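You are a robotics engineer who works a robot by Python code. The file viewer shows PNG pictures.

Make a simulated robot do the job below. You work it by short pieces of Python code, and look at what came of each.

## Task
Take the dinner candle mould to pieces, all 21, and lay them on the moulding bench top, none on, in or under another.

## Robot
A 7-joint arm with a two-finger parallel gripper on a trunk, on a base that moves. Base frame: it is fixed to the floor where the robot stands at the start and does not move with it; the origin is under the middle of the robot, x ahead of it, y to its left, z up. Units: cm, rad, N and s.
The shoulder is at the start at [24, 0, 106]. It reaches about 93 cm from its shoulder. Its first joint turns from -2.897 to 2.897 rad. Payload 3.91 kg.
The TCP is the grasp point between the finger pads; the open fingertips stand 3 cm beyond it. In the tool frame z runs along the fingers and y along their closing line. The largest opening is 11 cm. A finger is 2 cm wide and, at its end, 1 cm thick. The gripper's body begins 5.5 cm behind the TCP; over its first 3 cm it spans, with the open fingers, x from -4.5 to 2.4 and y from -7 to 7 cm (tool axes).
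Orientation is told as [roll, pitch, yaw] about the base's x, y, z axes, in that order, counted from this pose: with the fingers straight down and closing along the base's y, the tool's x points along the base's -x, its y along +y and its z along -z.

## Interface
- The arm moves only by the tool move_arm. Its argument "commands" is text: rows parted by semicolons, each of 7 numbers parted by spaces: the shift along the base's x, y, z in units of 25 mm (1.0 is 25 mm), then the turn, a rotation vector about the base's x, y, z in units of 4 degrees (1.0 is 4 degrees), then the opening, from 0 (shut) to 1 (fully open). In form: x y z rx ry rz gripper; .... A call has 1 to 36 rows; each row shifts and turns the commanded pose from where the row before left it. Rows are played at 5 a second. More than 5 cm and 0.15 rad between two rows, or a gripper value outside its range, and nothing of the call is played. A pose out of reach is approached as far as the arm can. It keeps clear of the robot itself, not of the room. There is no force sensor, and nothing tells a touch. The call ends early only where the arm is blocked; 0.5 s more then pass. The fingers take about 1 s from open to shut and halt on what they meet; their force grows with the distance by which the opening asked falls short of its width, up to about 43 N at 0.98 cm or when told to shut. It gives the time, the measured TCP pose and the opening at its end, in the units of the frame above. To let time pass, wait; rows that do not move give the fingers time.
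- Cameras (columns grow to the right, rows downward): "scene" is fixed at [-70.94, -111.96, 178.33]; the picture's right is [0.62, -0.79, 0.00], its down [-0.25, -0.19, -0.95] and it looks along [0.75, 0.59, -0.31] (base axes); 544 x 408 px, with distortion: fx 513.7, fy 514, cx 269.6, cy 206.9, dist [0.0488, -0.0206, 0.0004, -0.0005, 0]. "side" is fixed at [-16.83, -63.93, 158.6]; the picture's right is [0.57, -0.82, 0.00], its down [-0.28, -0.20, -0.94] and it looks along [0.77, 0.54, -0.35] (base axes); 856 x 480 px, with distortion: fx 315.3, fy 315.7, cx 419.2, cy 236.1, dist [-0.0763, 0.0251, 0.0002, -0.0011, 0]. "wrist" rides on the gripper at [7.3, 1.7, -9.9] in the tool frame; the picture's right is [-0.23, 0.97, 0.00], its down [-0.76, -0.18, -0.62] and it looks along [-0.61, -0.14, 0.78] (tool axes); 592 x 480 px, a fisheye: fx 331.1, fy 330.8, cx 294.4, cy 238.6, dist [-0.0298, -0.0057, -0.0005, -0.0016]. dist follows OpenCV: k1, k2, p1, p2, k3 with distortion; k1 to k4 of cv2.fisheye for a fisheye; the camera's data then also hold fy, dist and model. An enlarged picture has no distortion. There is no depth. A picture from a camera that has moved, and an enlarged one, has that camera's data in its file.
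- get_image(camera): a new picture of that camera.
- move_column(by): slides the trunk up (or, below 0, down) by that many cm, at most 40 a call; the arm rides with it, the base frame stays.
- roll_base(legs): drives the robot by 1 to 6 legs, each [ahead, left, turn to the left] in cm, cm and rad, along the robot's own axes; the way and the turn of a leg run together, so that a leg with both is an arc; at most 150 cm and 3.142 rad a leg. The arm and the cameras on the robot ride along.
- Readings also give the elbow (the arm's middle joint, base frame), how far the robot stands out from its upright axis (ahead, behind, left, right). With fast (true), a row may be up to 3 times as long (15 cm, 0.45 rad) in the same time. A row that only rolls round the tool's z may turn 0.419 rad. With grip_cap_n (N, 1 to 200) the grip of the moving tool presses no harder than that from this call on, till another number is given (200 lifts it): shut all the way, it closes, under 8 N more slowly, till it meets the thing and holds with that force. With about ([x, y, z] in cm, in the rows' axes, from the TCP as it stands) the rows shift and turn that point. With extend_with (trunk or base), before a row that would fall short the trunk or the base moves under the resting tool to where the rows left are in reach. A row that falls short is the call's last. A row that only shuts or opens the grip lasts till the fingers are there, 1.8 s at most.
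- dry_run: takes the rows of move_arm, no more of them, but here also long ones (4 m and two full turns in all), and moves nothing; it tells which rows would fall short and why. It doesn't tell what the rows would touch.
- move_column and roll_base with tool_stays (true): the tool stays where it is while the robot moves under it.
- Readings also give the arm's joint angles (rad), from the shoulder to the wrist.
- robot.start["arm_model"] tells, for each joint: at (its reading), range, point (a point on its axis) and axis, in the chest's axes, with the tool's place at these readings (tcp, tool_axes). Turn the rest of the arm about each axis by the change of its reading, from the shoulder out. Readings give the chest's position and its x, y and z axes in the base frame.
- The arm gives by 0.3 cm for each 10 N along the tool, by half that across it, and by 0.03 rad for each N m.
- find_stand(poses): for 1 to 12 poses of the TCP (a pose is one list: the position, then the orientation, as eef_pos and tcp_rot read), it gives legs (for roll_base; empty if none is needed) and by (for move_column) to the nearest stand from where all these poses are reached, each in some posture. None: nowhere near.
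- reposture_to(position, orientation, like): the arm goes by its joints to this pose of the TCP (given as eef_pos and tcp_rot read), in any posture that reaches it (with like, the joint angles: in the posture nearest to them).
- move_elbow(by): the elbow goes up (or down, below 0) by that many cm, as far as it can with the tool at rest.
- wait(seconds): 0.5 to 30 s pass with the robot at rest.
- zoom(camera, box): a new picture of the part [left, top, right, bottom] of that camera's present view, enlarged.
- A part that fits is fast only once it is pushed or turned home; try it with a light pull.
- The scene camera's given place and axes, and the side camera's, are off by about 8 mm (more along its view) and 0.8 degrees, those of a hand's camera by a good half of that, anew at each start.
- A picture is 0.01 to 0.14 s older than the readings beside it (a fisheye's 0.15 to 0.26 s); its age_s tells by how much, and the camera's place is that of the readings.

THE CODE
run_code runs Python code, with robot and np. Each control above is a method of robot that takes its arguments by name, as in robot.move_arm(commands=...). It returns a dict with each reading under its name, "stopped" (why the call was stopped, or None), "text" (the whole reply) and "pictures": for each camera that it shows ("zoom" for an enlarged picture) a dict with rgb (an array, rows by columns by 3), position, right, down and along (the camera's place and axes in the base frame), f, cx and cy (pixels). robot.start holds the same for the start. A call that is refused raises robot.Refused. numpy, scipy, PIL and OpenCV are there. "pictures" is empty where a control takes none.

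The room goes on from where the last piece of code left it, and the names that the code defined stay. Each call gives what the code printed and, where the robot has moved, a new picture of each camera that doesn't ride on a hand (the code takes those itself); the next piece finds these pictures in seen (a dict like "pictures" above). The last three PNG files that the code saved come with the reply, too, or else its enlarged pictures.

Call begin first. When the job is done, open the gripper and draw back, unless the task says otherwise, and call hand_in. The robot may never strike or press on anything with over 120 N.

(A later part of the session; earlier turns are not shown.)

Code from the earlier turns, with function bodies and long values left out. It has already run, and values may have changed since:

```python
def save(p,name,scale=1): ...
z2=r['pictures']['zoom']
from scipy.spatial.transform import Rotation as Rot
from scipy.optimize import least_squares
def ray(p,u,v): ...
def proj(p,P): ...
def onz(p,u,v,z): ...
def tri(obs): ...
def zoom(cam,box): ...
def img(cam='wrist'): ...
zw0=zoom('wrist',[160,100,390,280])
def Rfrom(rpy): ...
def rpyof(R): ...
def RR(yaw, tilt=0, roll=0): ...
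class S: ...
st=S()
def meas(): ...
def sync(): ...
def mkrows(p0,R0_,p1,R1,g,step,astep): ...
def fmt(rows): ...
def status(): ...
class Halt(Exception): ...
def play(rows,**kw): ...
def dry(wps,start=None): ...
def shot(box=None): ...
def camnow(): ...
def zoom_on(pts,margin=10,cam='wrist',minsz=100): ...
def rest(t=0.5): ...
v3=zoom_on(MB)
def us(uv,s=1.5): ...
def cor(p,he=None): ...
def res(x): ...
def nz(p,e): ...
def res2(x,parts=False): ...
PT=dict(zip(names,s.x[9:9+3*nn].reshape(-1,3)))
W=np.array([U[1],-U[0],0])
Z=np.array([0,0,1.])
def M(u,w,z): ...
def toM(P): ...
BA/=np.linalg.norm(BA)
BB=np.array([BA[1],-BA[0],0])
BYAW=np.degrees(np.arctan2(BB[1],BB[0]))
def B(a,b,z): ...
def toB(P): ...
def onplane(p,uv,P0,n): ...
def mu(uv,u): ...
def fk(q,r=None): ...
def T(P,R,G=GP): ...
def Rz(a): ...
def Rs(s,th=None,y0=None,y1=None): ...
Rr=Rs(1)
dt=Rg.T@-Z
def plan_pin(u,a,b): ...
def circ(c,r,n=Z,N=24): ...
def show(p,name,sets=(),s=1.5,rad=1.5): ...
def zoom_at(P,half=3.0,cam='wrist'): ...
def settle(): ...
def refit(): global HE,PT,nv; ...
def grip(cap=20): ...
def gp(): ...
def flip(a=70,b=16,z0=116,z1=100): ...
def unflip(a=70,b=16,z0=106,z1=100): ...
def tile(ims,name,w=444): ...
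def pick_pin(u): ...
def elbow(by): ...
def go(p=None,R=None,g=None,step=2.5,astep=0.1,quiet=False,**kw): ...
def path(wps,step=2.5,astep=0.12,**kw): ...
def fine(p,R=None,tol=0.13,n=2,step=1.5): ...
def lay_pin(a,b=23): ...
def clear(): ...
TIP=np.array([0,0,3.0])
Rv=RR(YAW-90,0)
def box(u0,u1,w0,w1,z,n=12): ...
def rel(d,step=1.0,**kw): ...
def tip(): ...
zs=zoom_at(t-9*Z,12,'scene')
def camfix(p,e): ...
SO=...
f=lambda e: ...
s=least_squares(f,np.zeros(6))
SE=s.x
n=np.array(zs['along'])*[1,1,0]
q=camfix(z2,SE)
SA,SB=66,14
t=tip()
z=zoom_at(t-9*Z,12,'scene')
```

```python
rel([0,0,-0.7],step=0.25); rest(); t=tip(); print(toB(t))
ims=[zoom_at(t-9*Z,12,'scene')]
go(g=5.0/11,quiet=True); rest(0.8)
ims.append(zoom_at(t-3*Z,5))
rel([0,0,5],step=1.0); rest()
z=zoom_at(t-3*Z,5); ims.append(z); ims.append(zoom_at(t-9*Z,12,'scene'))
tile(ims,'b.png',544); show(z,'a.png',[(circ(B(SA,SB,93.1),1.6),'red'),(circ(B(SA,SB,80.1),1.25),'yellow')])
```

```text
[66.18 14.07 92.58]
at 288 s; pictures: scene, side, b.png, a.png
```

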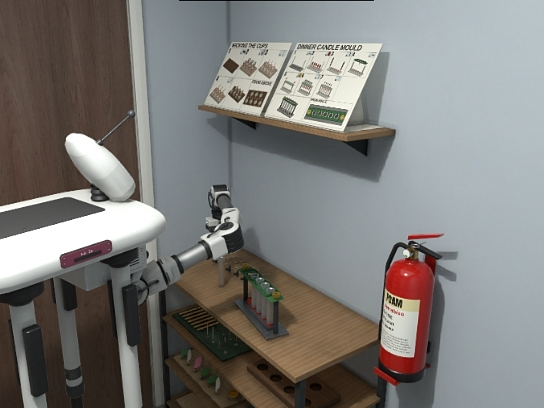

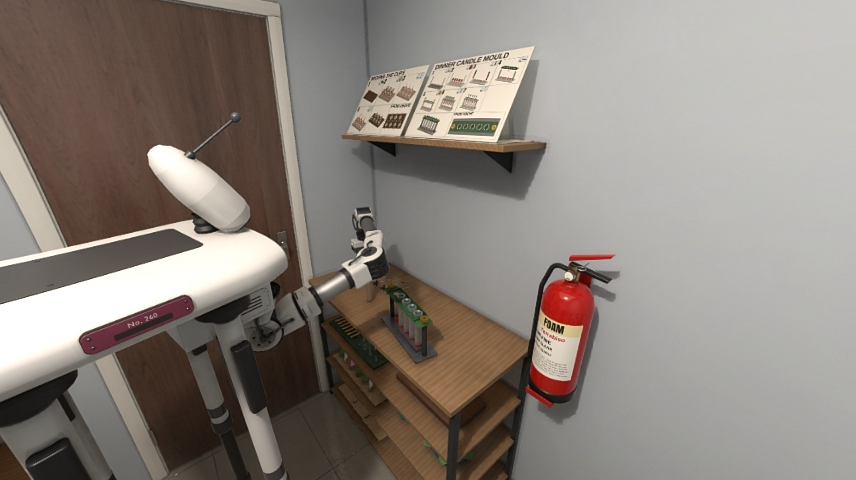

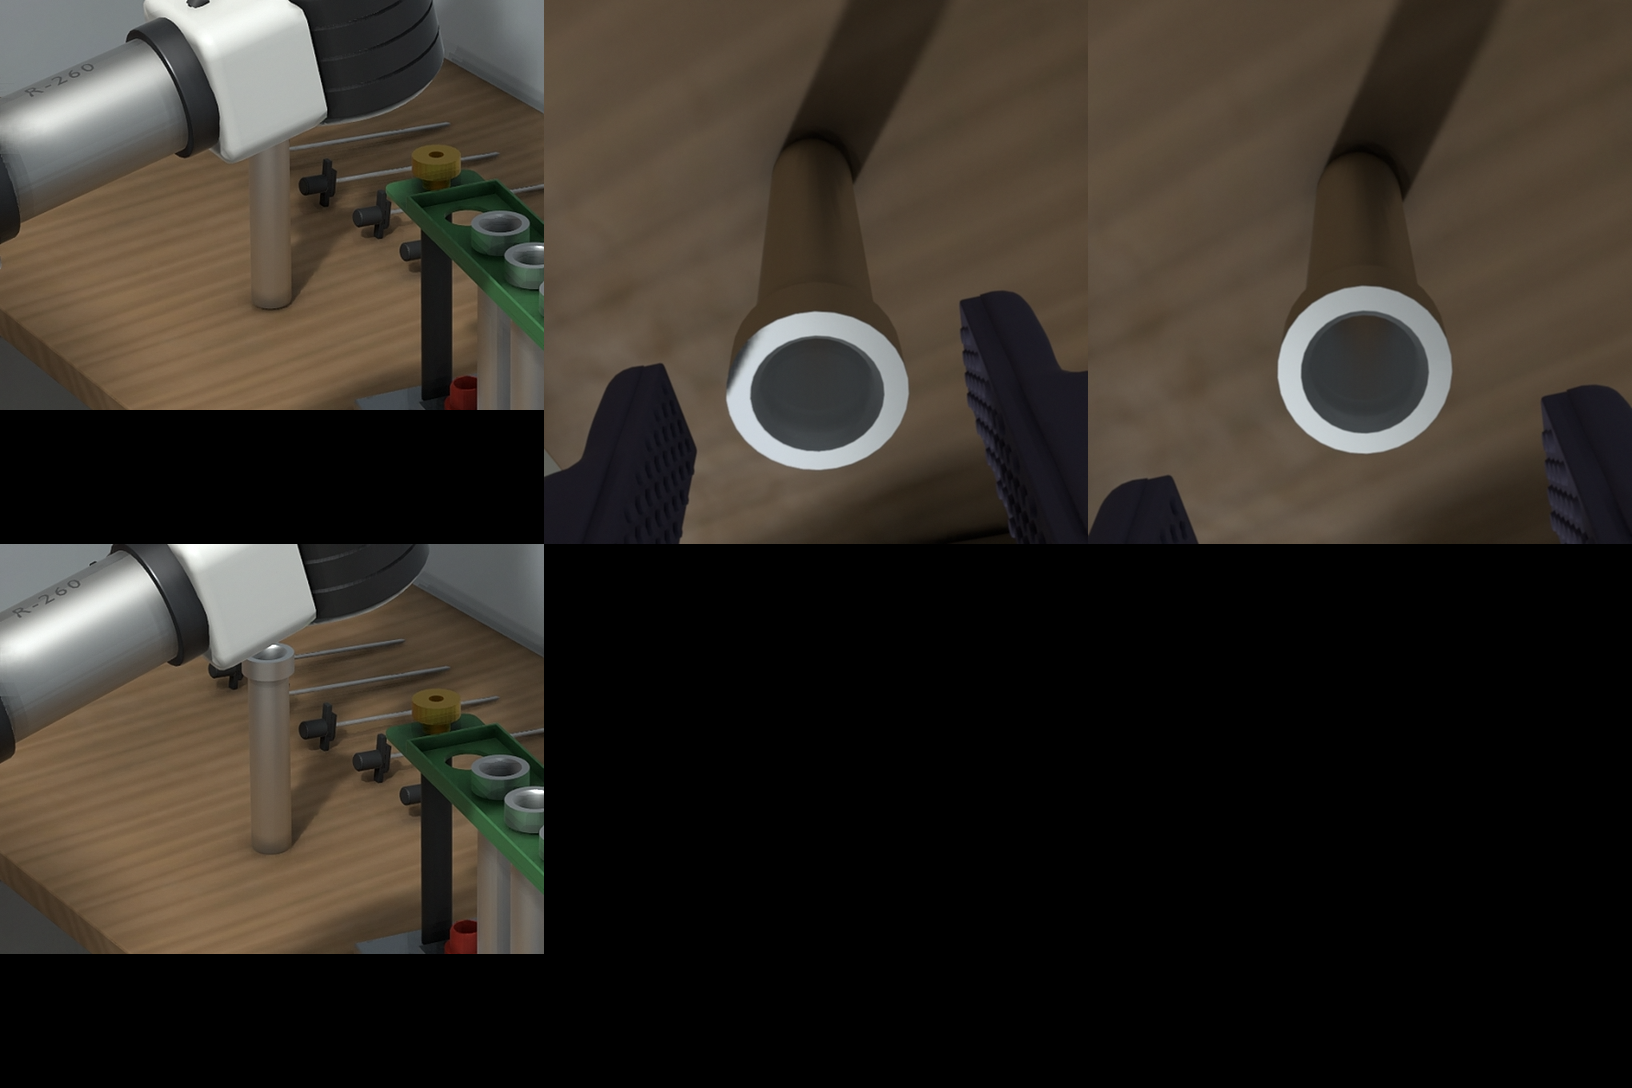

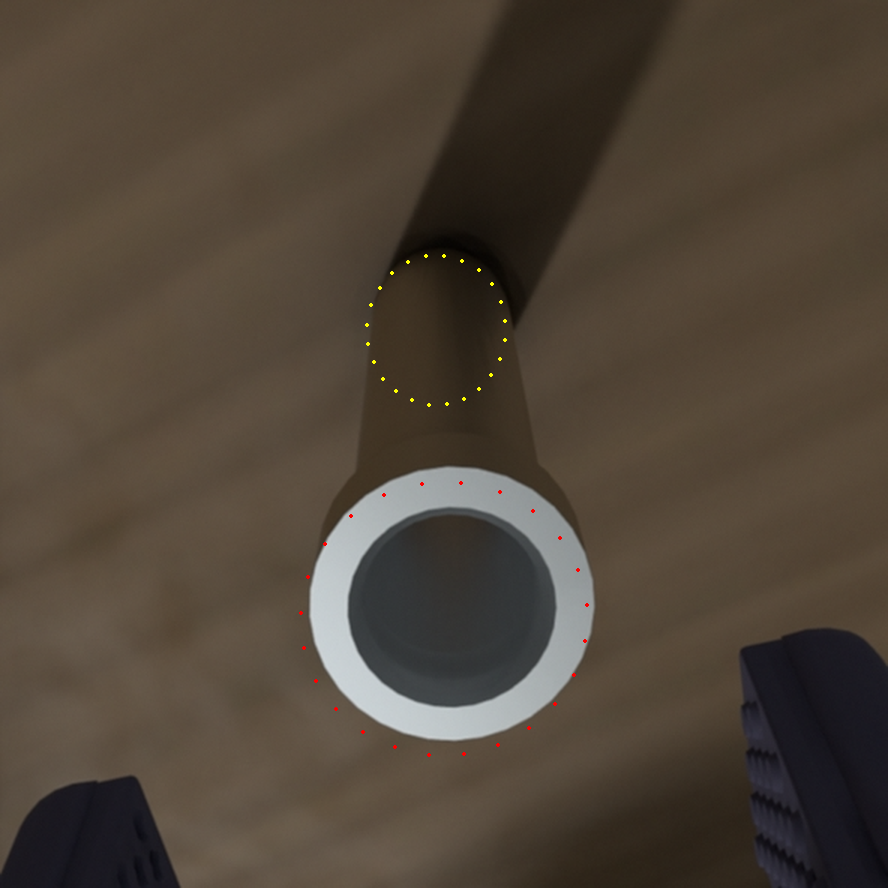

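```python
ZB=80.1
Rg2=Rs(0,y0=BYAW)
P=B(66.2,14.1,88.3)
print(toB(onz(cor(z),*us((452,604)),93.1)))
go(g=6/11,quiet=True)
path([(T(P+14*Z,Rv),Rv),(T(P+14*Z-3*BB,RR(BYAW,0)),RR(BYAW,0)),(T(P+9*Z-3*BB,Rg2),Rg2)],step=2.5); print(clear())
fine(T(P+1*Z-4*BB,Rg2)); print(clear())
z=zoom_at(P,7); show(z,'a.png',[(circ(P+4.8*Z,1.6),'red'),(circ(P,1.25),'yellow')])
```

```text
[66.21 14.19 93.1 ]
tcp [67.57 28.03 98.62] err [-0.05 -0.02 -0.19] rot err [ 0.07 -0.16 -0.03] open 6.0 q [ 0.56  1.93 -1.62  2.1  -2.14  1.58 -1.28] elb [ 46.49  -2.92 118.52] chest z 106.12 stopped None
[18.28 16.28 17.01 18.51 16.93]
fine err [ 0.05 -0.05 -0.06] [ 0.07 -0.16 -0.03]
[14.63 12.63 12.31 13.81 14.99]
at 296 s; pictures: scene, side, a.png
```

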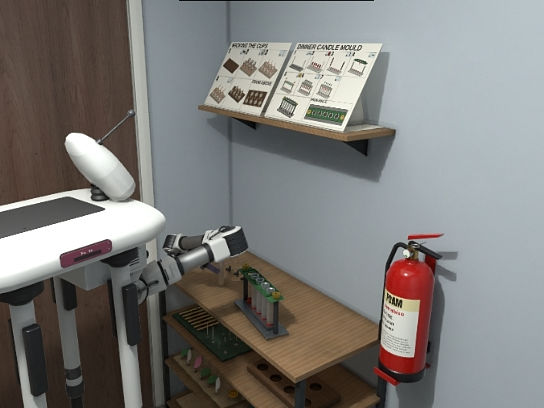

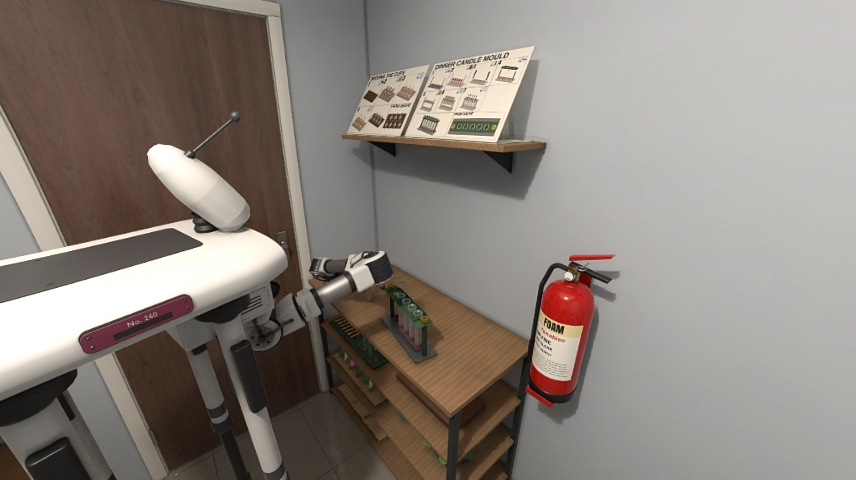

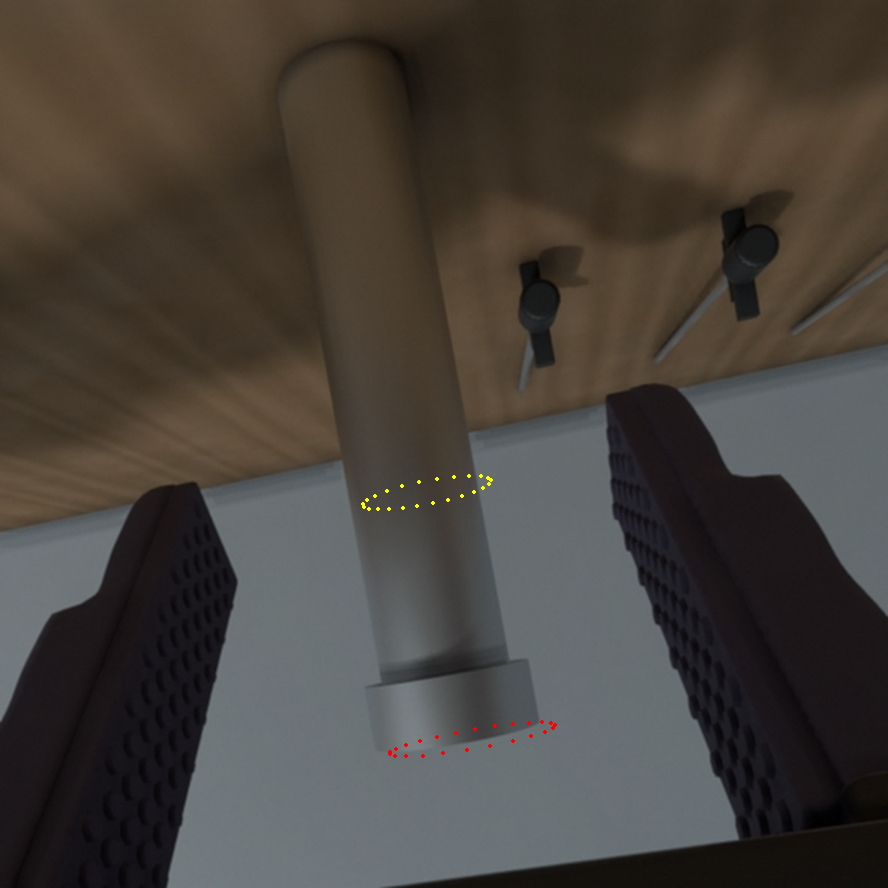

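```python
P=B(65.97,14.1,88.3)
fine(T(P,Rg2),step=1.0)
ims=[zoom_at(P,7)]
o=grip(20); ims.append(zoom_at(P,7))
if not 2.2<o<2.7: raise Halt('grip')
rel([0,0,2],step=0.5); go(T(P+12*Z,Rg2),step=2)
def flip2(a=72,b=12,z0=101,z1=98):
    path([(T(B(a,b,z0+(z1-z0)*s),Rs(s,y0=BYAW)),Rs(s,y0=BYAW)) for s in (0,.25,.5,.75,1)])
flip2()
Rr3=Rot.from_rotvec(BA*np.radians(1.7)).as_matrix()@Rr
path([(T(B(92,9.5,90),Rr3),Rr3)]); print(clear())
fine(T(B(92,9.5,83),Rr3)); print(clear())
ims.append(shot()); ims.append(zoom_at(gp()+2*BB,12,'scene'))
tile(ims,'a.png',544)
```

```text
fine err [-0.07  0.05  0.06] [ 0.16 -0.12  0.17]
opening 2.38
tcp [ 70.67  26.96 101.95] err [ 0.21 -0.08  0.14] rot err [ 0.12 -0.11  0.18] open 2.38 q [ 0.59  1.92 -1.54  2.   -2.11  1.57 -1.42] elb [ 46.3   -3.83 118.39] chest z 105.89 stopped None
tcp [70.1  33.45 99.48] err [-0.19  0.11 -0.32] rot err [ 0.67 -0.06  0.3 ] open 2.36 q [ 0.4   1.72 -1.44  1.84 -2.09  1.73  1.64] elb [ 49.94   1.78 111.59] chest z 105.65 stopped None
tcp [73.34 53.39 91.88] err [0.17 0.11 0.04] rot err [-0.31  0.05 -0.16] open 2.36 q [-0.19  1.63 -1.59  1.19 -2.18  1.62  1.62] elb [ 50.46  21.96 107.55] chest z 105.65 stopped None
[15.25 13.25 14.75 20.37 37.86]
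fine err [0.02 0.1  0.05] [ 0.05  0.37 -0.12]
[13.63 11.63 13.13 18.55 37.31]
at 317 s; pictures: scene, side, a.png
```

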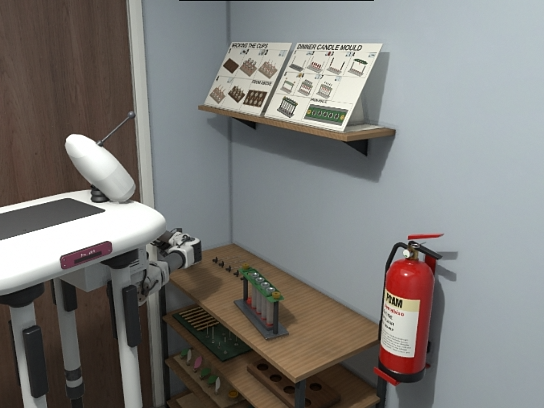

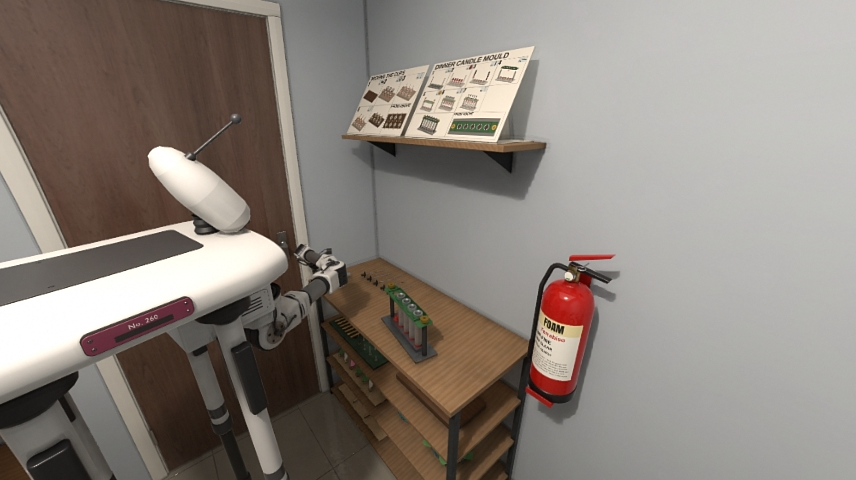

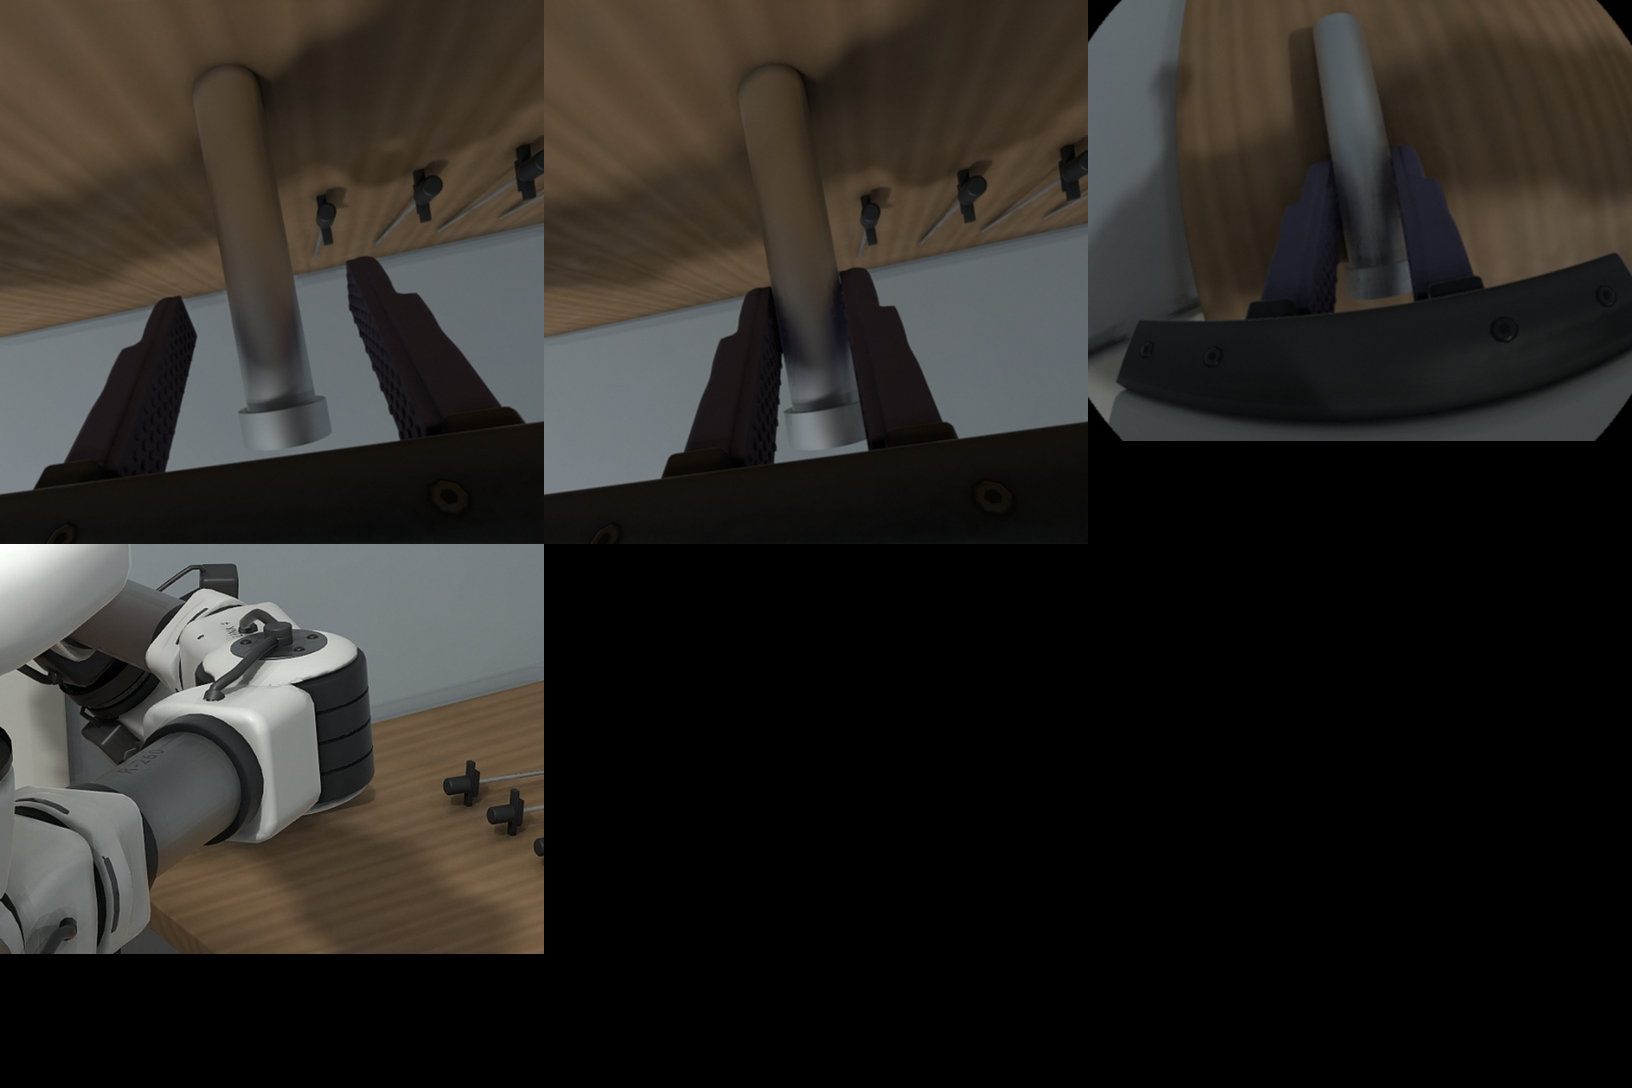

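```python
c=shot(); d=meas()[1]@dt
show(c,'a.png',[(circ(gp()+8.2*d,1.25,d),'red'),(circ(gp()-4.8*d,1.6,d),'yellow')])
go(T(B(92,9.5,81.6),Rr3),step=0.35,quiet=True); rest(); print(toB(gp()))
ims=[shot()]
go(g=3.6/11,quiet=True); rest(0.5); ims.append(shot()); rest(2); ims.append(shot())
tile(ims,'b.png',592)
```

```text
[91.96  9.52 81.65]
at 322 s; pictures: scene, side, a.png, b.png
```

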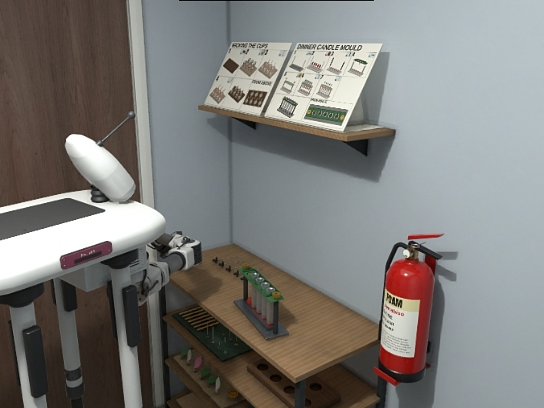

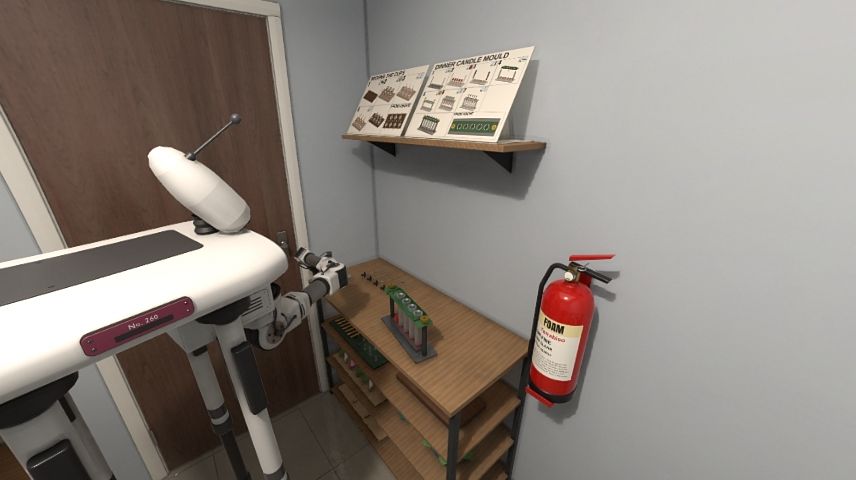

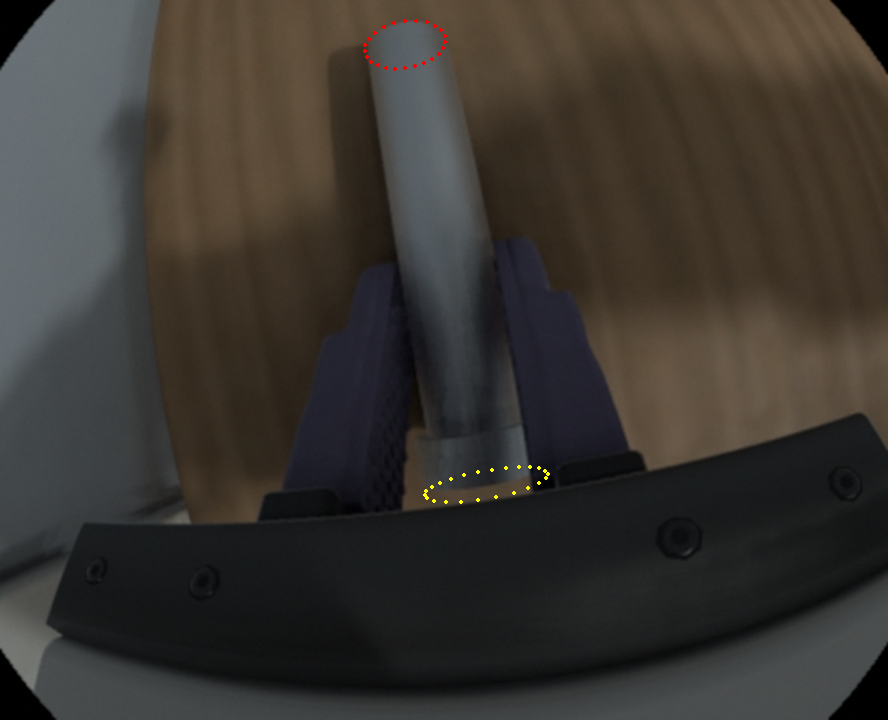

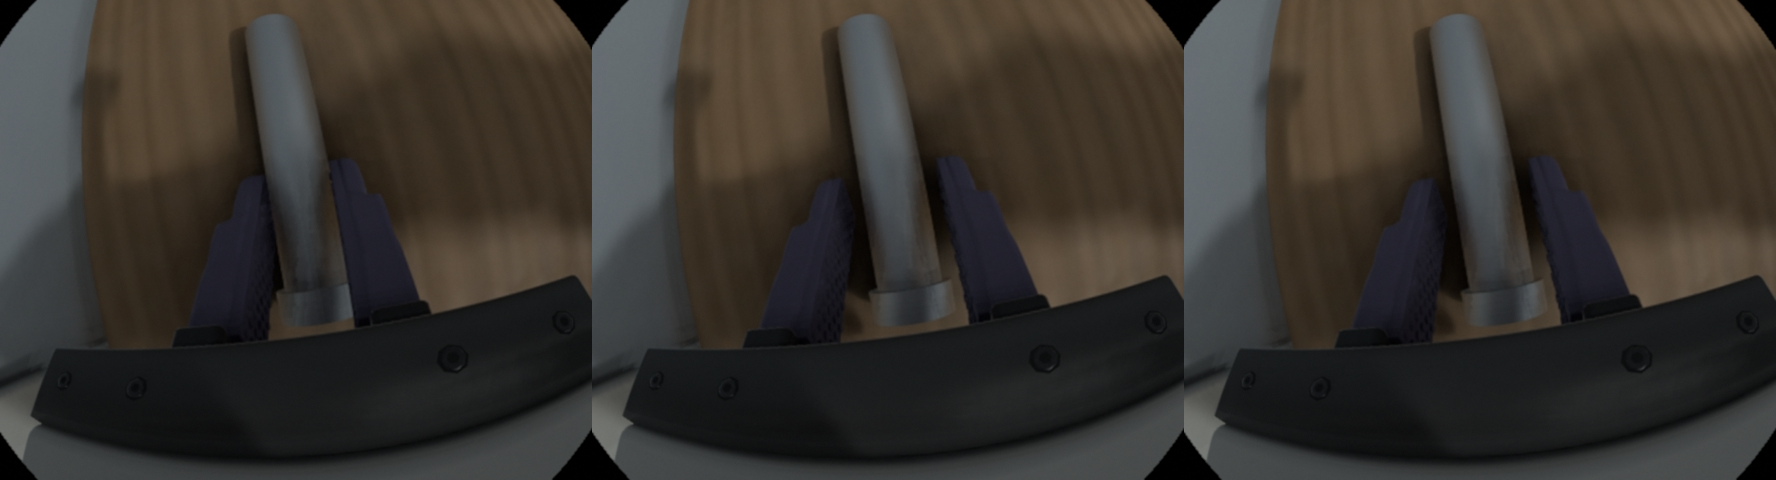

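```python
def leave():
    rel([0,0,4],step=1.0); go(st.p+6*Z,quiet=True); rest(); return shot()
def pick_tube(u):
    k=M(u,0.08,95.55); ims=[]
    path([(T(B(68,12,104),RR(BYAW-180,-15),TIP),RR(BYAW-180,-15)),(T(M(u,0,104),Rv,TIP),Rv)],step=3)
    go(g=4.6/11,quiet=True)
    fine(T(k+1.5*Z,Rv,TIP),n=1)
    go(T(k+0.5*Z,Rv,TIP),step=0.5,quiet=True); rest()
    fine(T(k,Rv,TIP),step=0.4,tol=0.12)
    ims.append(zoom_at(M(u,0,96),5))
    o=grip(25)
    if not 2.95<o<3.3: tile(ims+[zoom_at(M(u,0,96),5)],'a.png'); raise Halt('grip')
    rel([0,0,1.2],step=0.3); rest()
    go(st.p+6*Z,step=0.8,quiet=True); go(st.p+9.5*Z,step=0.8,quiet=True); rest()
    t=tip(); z=zoom_at(t-7*Z,6); show(z,'b.png',[(circ(t+0.55*Z,1.6),'red'),(circ(t-12.45*Z,1.25),'yellow')],s=1)
    if not 2.95<st.r['opening']<3.3: raise Halt('lost')
    ims.append(zoom_at(M(u,0,92),16,'scene'))
    return ims
def stand_tube(zt=92.55):
    go(T(B(SA,SB,112),Rv,TIP),step=2,quiet=True)
    go(T(B(SA,SB,zt+3),Rv,TIP),step=2,quiet=True)
    fine(T(B(SA,SB,zt+0.7),Rv,TIP),step=0.7,n=1)
    dz=tip()[2]-zt; rel([0,0,-dz],step=0.25); rest(); t=tip(); print('stand',toB(t))
    ims=[zoom_at(t-9*Z,12,'scene')]
    go(g=5.0/11,quiet=True); rest(0.8)
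    rel([0,0,5],step=1.0); rest()
    ims.append(zoom_at(t-3*Z,5)); st.stand=toB(t)
    return ims
ims=[leave()]
ims+=pick_tube(4.4); tile(ims,'a.png',500)
```

```text
tcp [ 63.57   0.9  107.17] err [-0.1  -0.19  0.17] rot err [0.25 0.39 0.2 ] open 3.58 q [ 1.11  1.87 -1.27  1.67 -1.23  1.83 -0.47] elb [ 33.93 -17.37 117.34] chest z 105.96 stopped None
fine err [-0.16  0.09  0.02] [-0.1  -0.08 -0.2 ]
fine err [ 0.01 -0.09 -0.04] [-0.23 -0.08  0.25]
opening 3.12
at 347 s; pictures: scene, side, b.png, a.png
```

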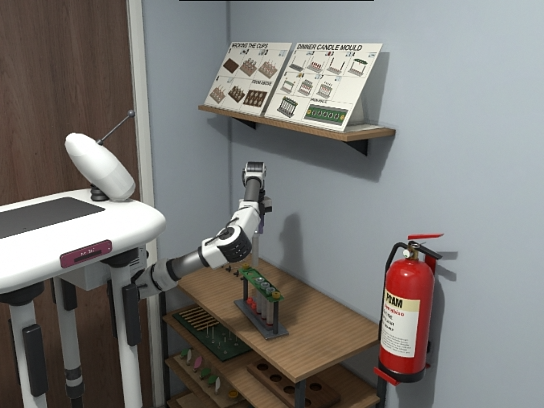

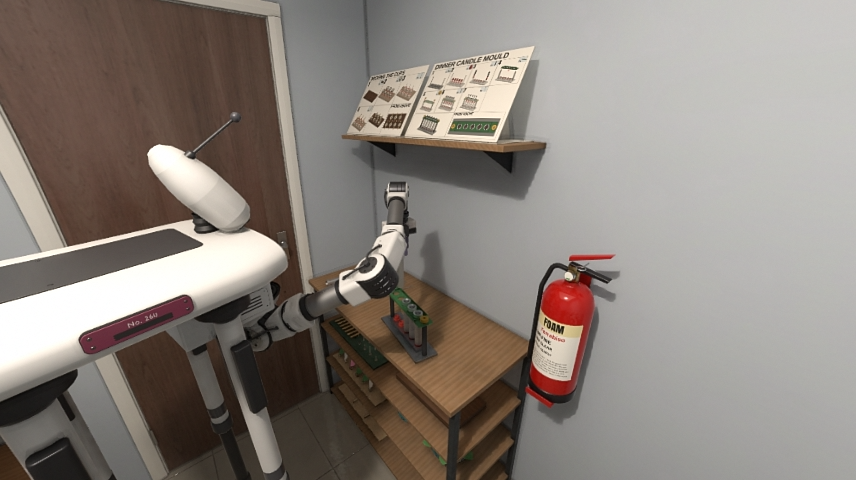

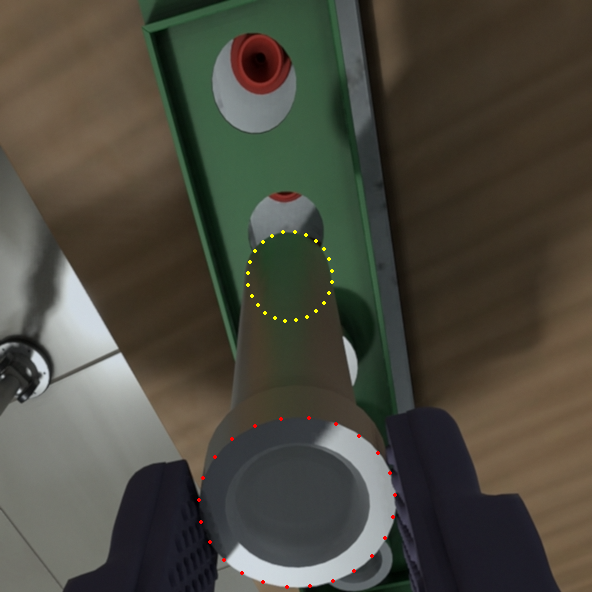

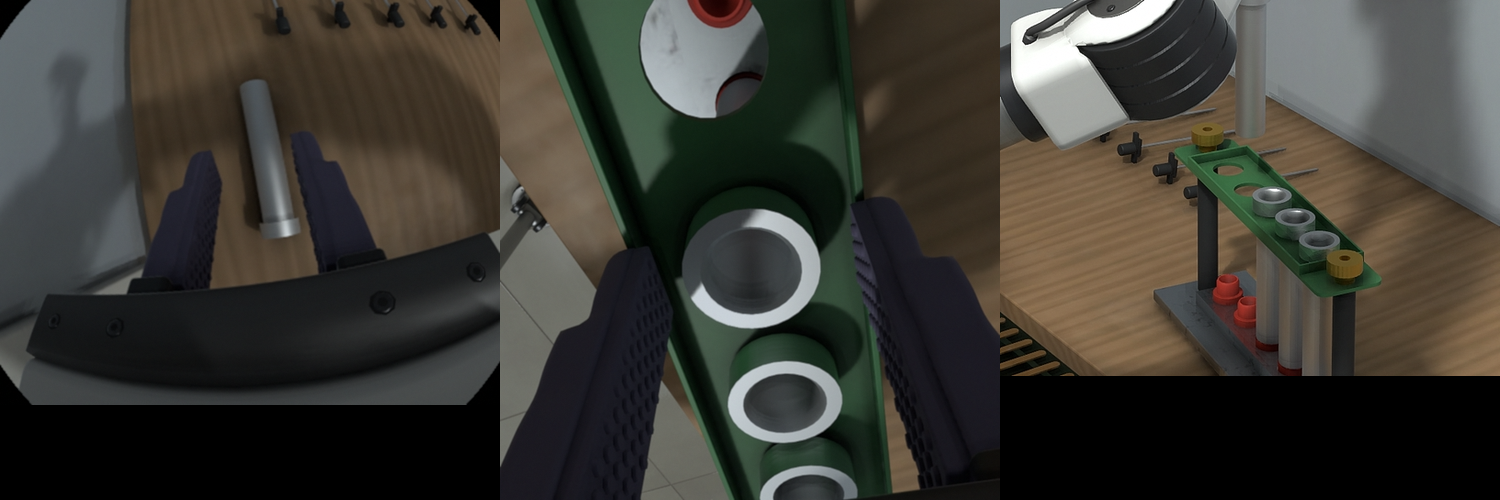

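```python
def approach_standing(zg=88.3,r_top=1.6,r=1.25,ztop=93.1):
    P=B(st.stand[0]-0.15,st.stand[1]+0.05,zg); st.P=P
    go(g=6/11,quiet=True)
    Pz=P.copy(); Pz[2]=ztop
    path([(T(Pz+9*Z,Rv),Rv),(T(Pz+9*Z-3*BB,RR(BYAW,0)),RR(BYAW,0)),(T(Pz+4.2*Z-3*BB,Rg2),Rg2)],step=2.5)
    go(T(P+1*Z-4*BB,Rg2),quiet=True); fine(T(P,Rg2),step=1.0); print(clear())
    z=zoom_at(P,7); show(z,'b.png',[(circ(Pz,r_top),'red'),(circ(P,r),'yellow')],s=1)
def lay_long(a,b=9.5,lo=2.2,hi=2.7,zr=81.6,Rl=None,op=3.6):
    Rl=Rr3 if Rl is None else Rl
    o=grip(20); ims=[zoom_at(st.P,7)]
    if not lo<o<hi: tile(ims,'a.png'); raise Halt('grip')
    rel([0,0,2],step=0.5); go(T(st.P+12*Z,Rg2),step=2,quiet=True)
    flip2()
    path([(T(B(a,b,90),Rl),Rl)])
    if clear().min()<12 and st.r['elbow'][2]<118: elbow(120-st.r['elbow'][2])
    fine(T(B(a,b,83),Rl),n=1); print(clear())
    if clear().min()<4: raise Halt('near')
    rel([0,0,zr-gp()[2]],step=0.35); rest(); print('release',toB(gp()))
    ims.append(shot())
    go(g=op/11,quiet=True); rest(1.5)
    ims.append(leave())
    return ims
ims=stand_tube(); tile(ims,'a.png',500); approach_standing()
```

```text
fine err [-0.05 -0.02  0.07] [-0.25 -0.13 -0.03]
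stand [66.11 13.95 92.49]
tcp [67.57 27.77 98.78] err [ 0.11 -0.08 -0.03] rot err [-0.12  0.43  0.26] open 6.02 q [ 0.56  1.93 -1.61  2.1  -2.12  1.57 -1.29] elb [ 46.4   -3.09 118.59] chest z 105.95 stopped None
fine err [-0.1  -0.08  0.02] [ 0.15 -0.   -0.39]
[13.72 11.72 10.71 11.98 12.58]
at 368 s; pictures: scene, side, a.png, b.png
```

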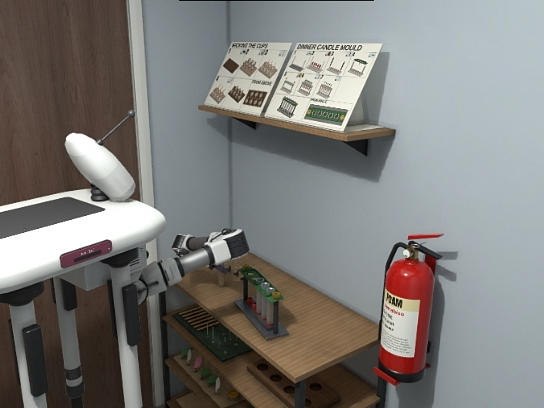

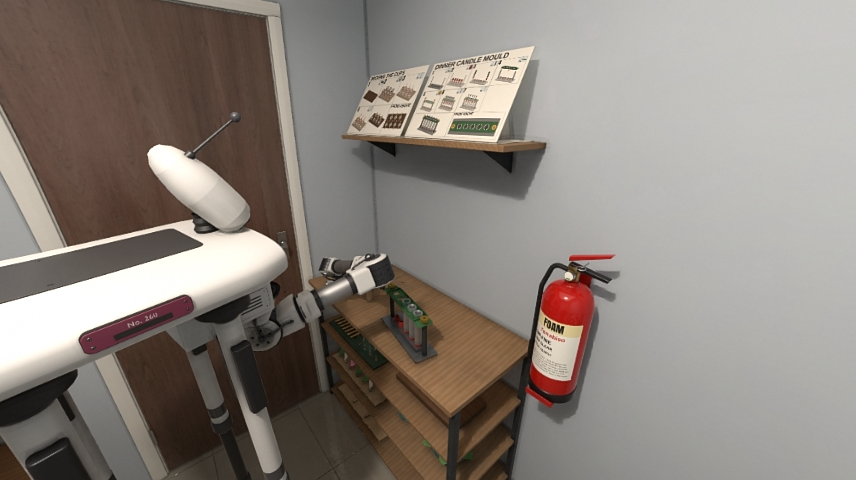

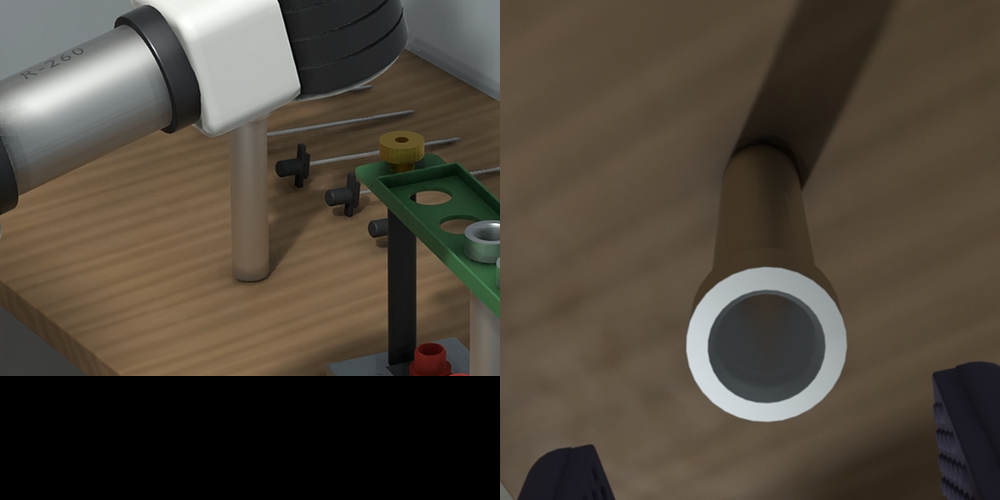

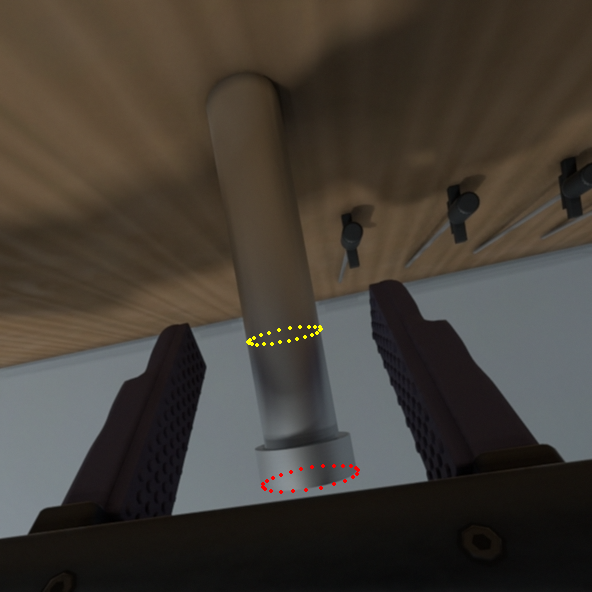

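```python
ims=lay_long(86)
ims+=pick_tube(0); tile(ims,'a.png',500)
```

```text
opening 2.36
tcp [70.19 33.47 99.68] err [-0.1   0.13 -0.12] rot err [ 0.23 -0.47 -0.07] open 2.36 q [ 0.39  1.7  -1.43  1.84 -2.11  1.75  1.64] elb [ 50.32   1.62 111.38] chest z 106.12 stopped None
tcp [71.57 47.43 91.82] err [-0.03 -0.06 -0.02] rot err [0.01 0.56 0.04] open 2.36 q [ 0.    1.61 -1.57  1.46 -2.19  1.67  1.68] elb [ 52.    15.23 107.33] chest z 106.11 stopped None
elbow [48.53, 18.28, 119.93] None tcp shift [ 0.09 -0.12 -0.15]
fine err [-0.12  0.04 -0.13] [-0.17 -0.28  0.02]
[17.87 15.87 16.61 18.86 31.57]
release [85.91  9.39 81.71]
tcp [ 62.21  -2.64 106.92] err [ 0.46  0.23 -0.08] rot err [ 0.   -0.26  0.08] open 3.57 q [ 1.21  1.85 -1.26  1.7  -1.24  1.83 -0.54] elb [ 31.16 -18.95 117.1 ] chest z 106.17 stopped None
fine err [ 0.1  0.1 -0.2] [-0.31  0.28 -0.38]
fine err [-0.02  0.04  0.08] [ 0.05 -0.02  0.08]
opening 3.11
at 413 s; pictures: scene, side, b.png, a.png
```

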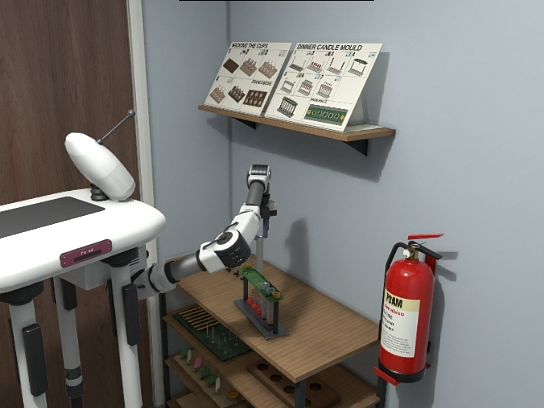

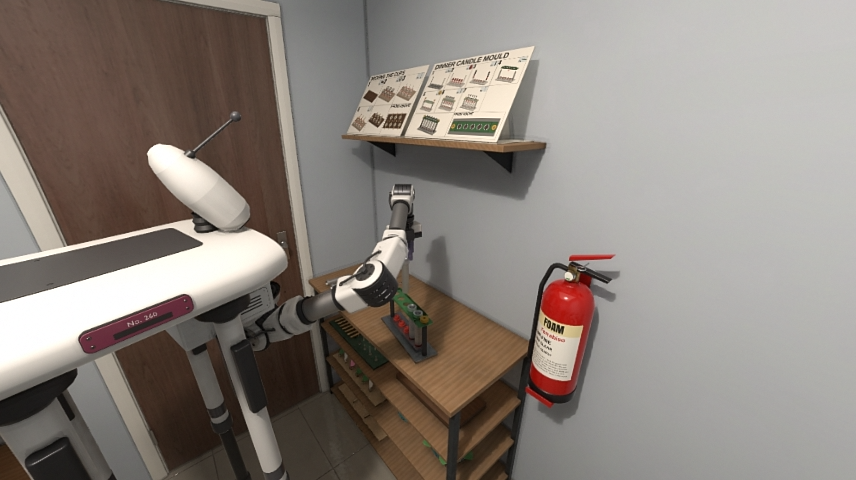

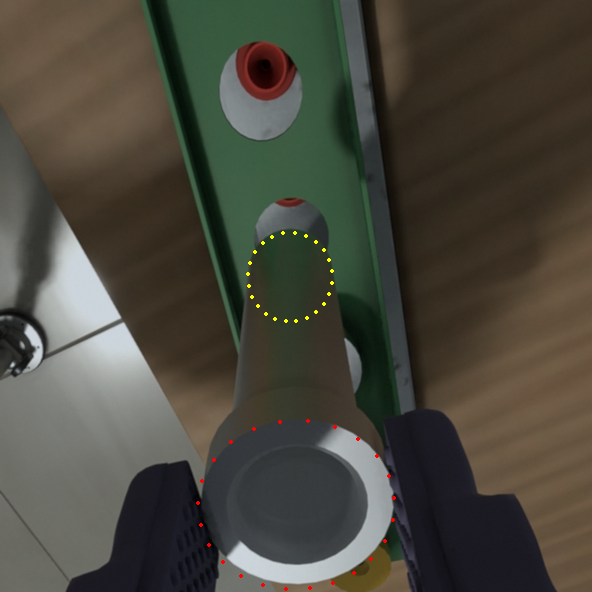

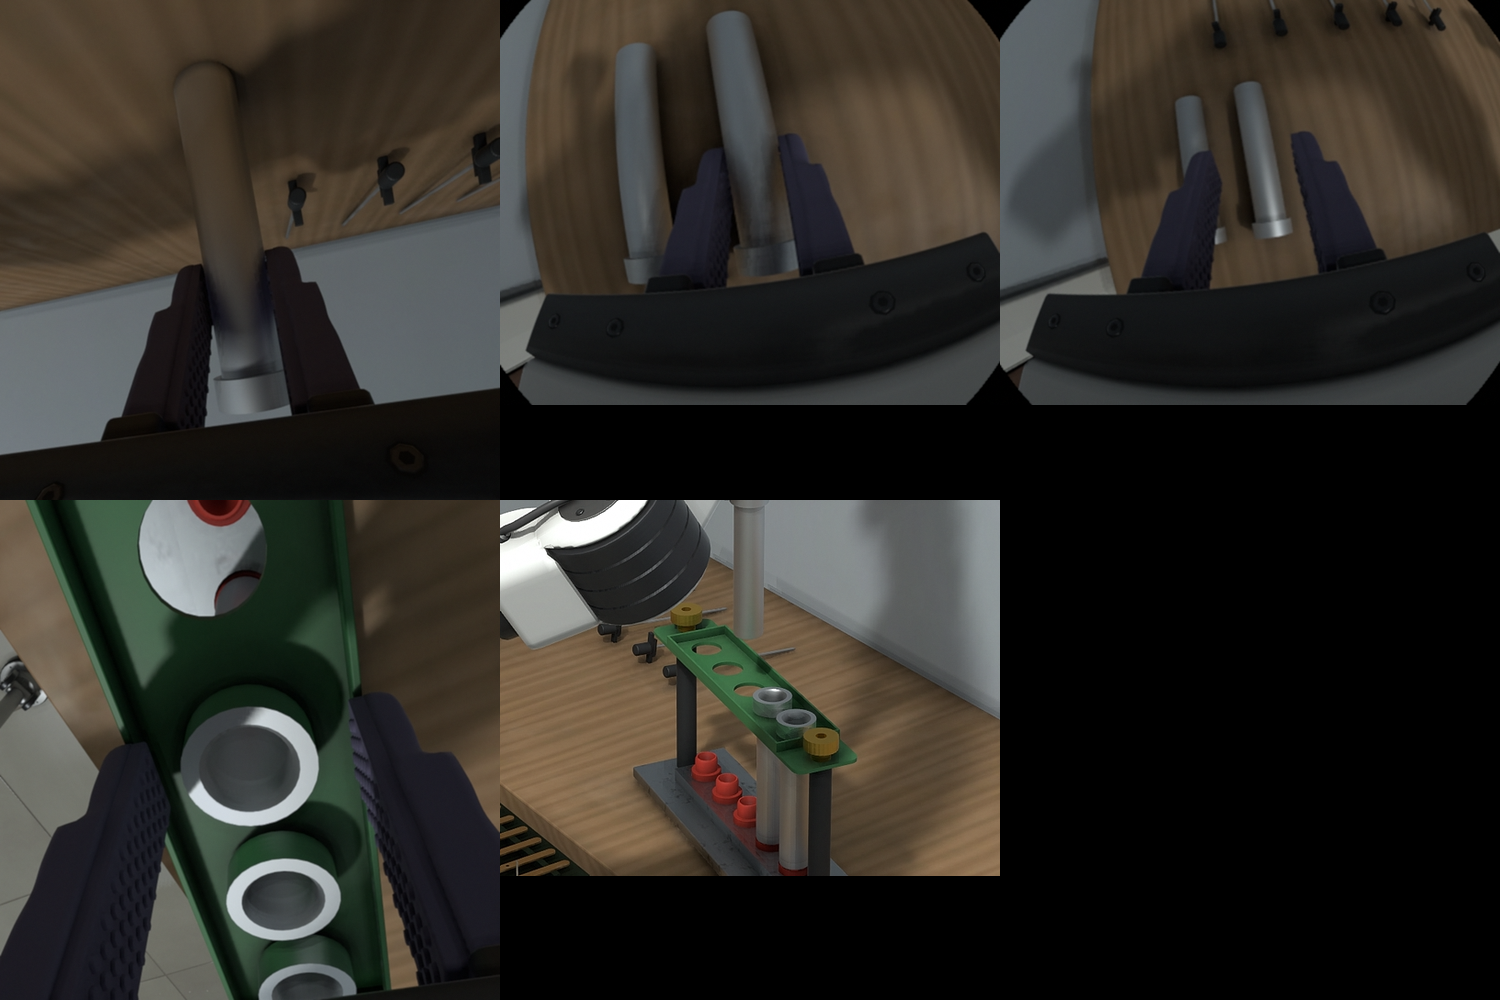

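```python
ims=stand_tube(); tile(ims,'a.png',500); approach_standing()
```

```text
fine err [-0.09 -0.    0.01] [ 0.   -0.13 -0.38]
stand [66.2  13.87 92.64]
tcp [67.36 28.11 98.73] err [-0.05  0.16 -0.08] rot err [-0.02  0.34  0.05] open 6.02 q [ 0.56  1.92 -1.59  2.1  -2.12  1.6  -1.3 ] elb [ 46.86  -3.22 118.  ] chest z 105.74 stopped None
fine err [-0.05  0.04  0.01] [-0.42  0.27  0.01]
[13.35 11.35 10.53 11.9  12.67]
at 437 s; pictures: scene, side, a.png, b.png
```

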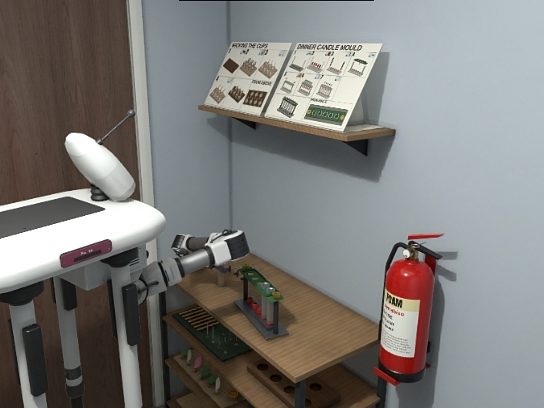

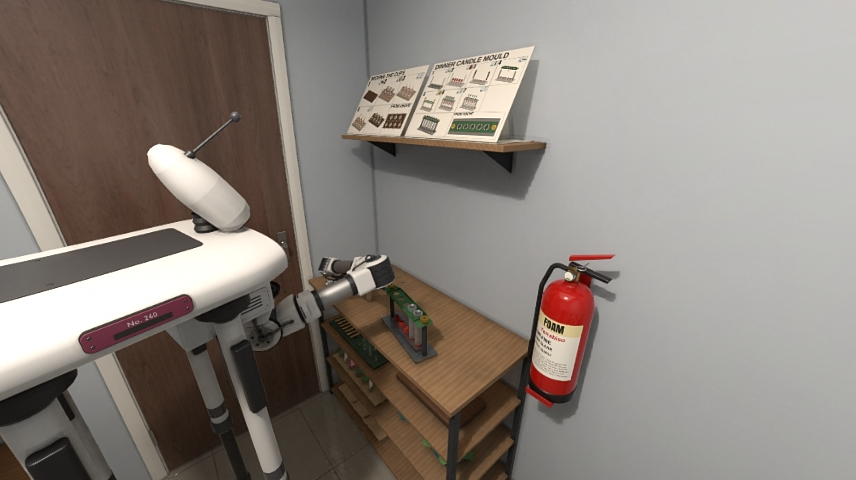

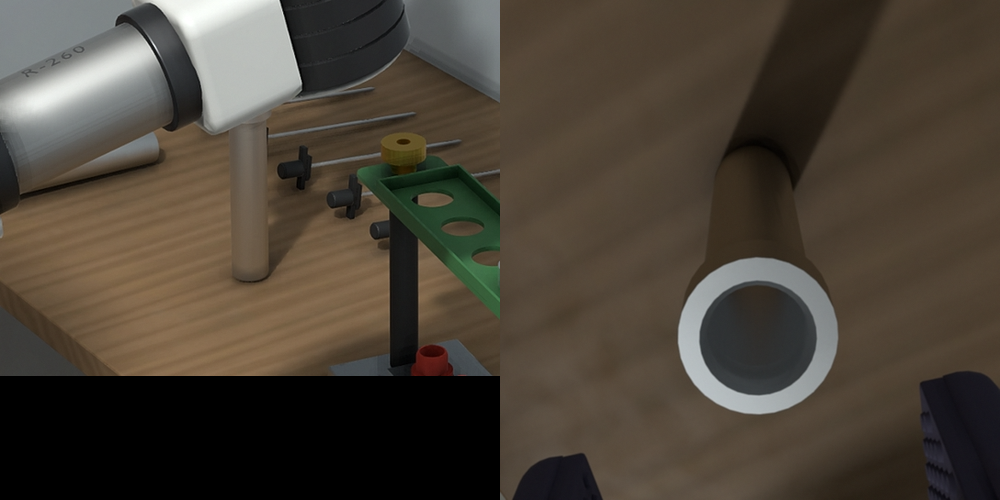

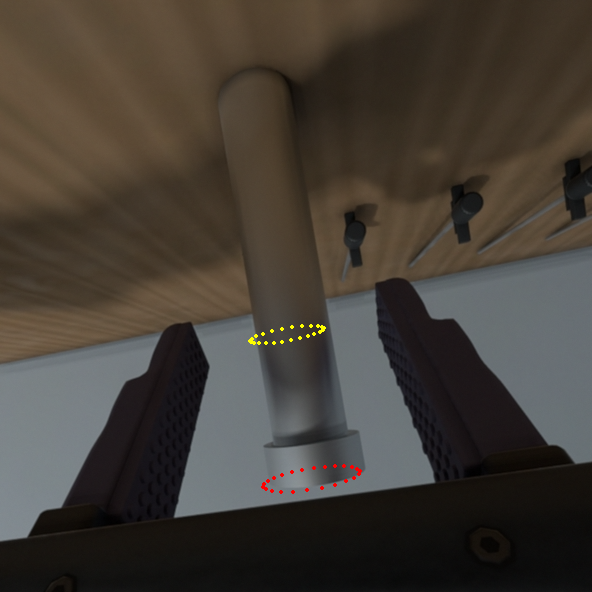

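```python
rel(0.18*BA); ims=lay_long(80)
ims+=pick_tube(-4.4); tile(ims,'a.png',500)
```

```text
opening 2.37
tcp [70.3  33.31 99.6 ] err [ 0.01 -0.03 -0.2 ] rot err [ 0.12  0.09 -0.35] open 2.37 q [ 0.39  1.71 -1.44  1.84 -2.1   1.75  1.64] elb [ 50.21   1.71 111.75] chest z 106.1 stopped None
tcp [70.01 41.56 91.94] err [-0.02 -0.14  0.1 ] rot err [-0.01 -0.39  0.16] open 2.37 q [ 0.17  1.61 -1.56  1.69 -2.19  1.7   1.73] elb [ 51.84   9.31 107.94] chest z 106.1 stopped None
elbow [49.41, 11.69, 119.44] None tcp shift [ 0.03 -0.16  0.11]
fine err [ 0.03 -0.04 -0.11] [-0.36  0.06  0.09]
[15.96 13.96 13.6  15.14 25.99]
release [79.96  9.58 81.7 ]
tcp [ 59.74  -6.92 106.97] err [-0.09 -0.09 -0.03] rot err [0.2  0.16 0.08] open 3.57 q [ 1.33  1.89 -1.28  1.72 -1.2   1.8  -0.64] elb [ 27.4  -20.4  118.21] chest z 106.1 stopped None
fine err [-0.01  0.1   0.05] [-0.13 -0.   -0.2 ]
fine err [ 0.07 -0.01  0.05] [-0.08 -0.03 -0.15]
opening 3.13
at 483 s; pictures: scene, side, b.png, a.png
```

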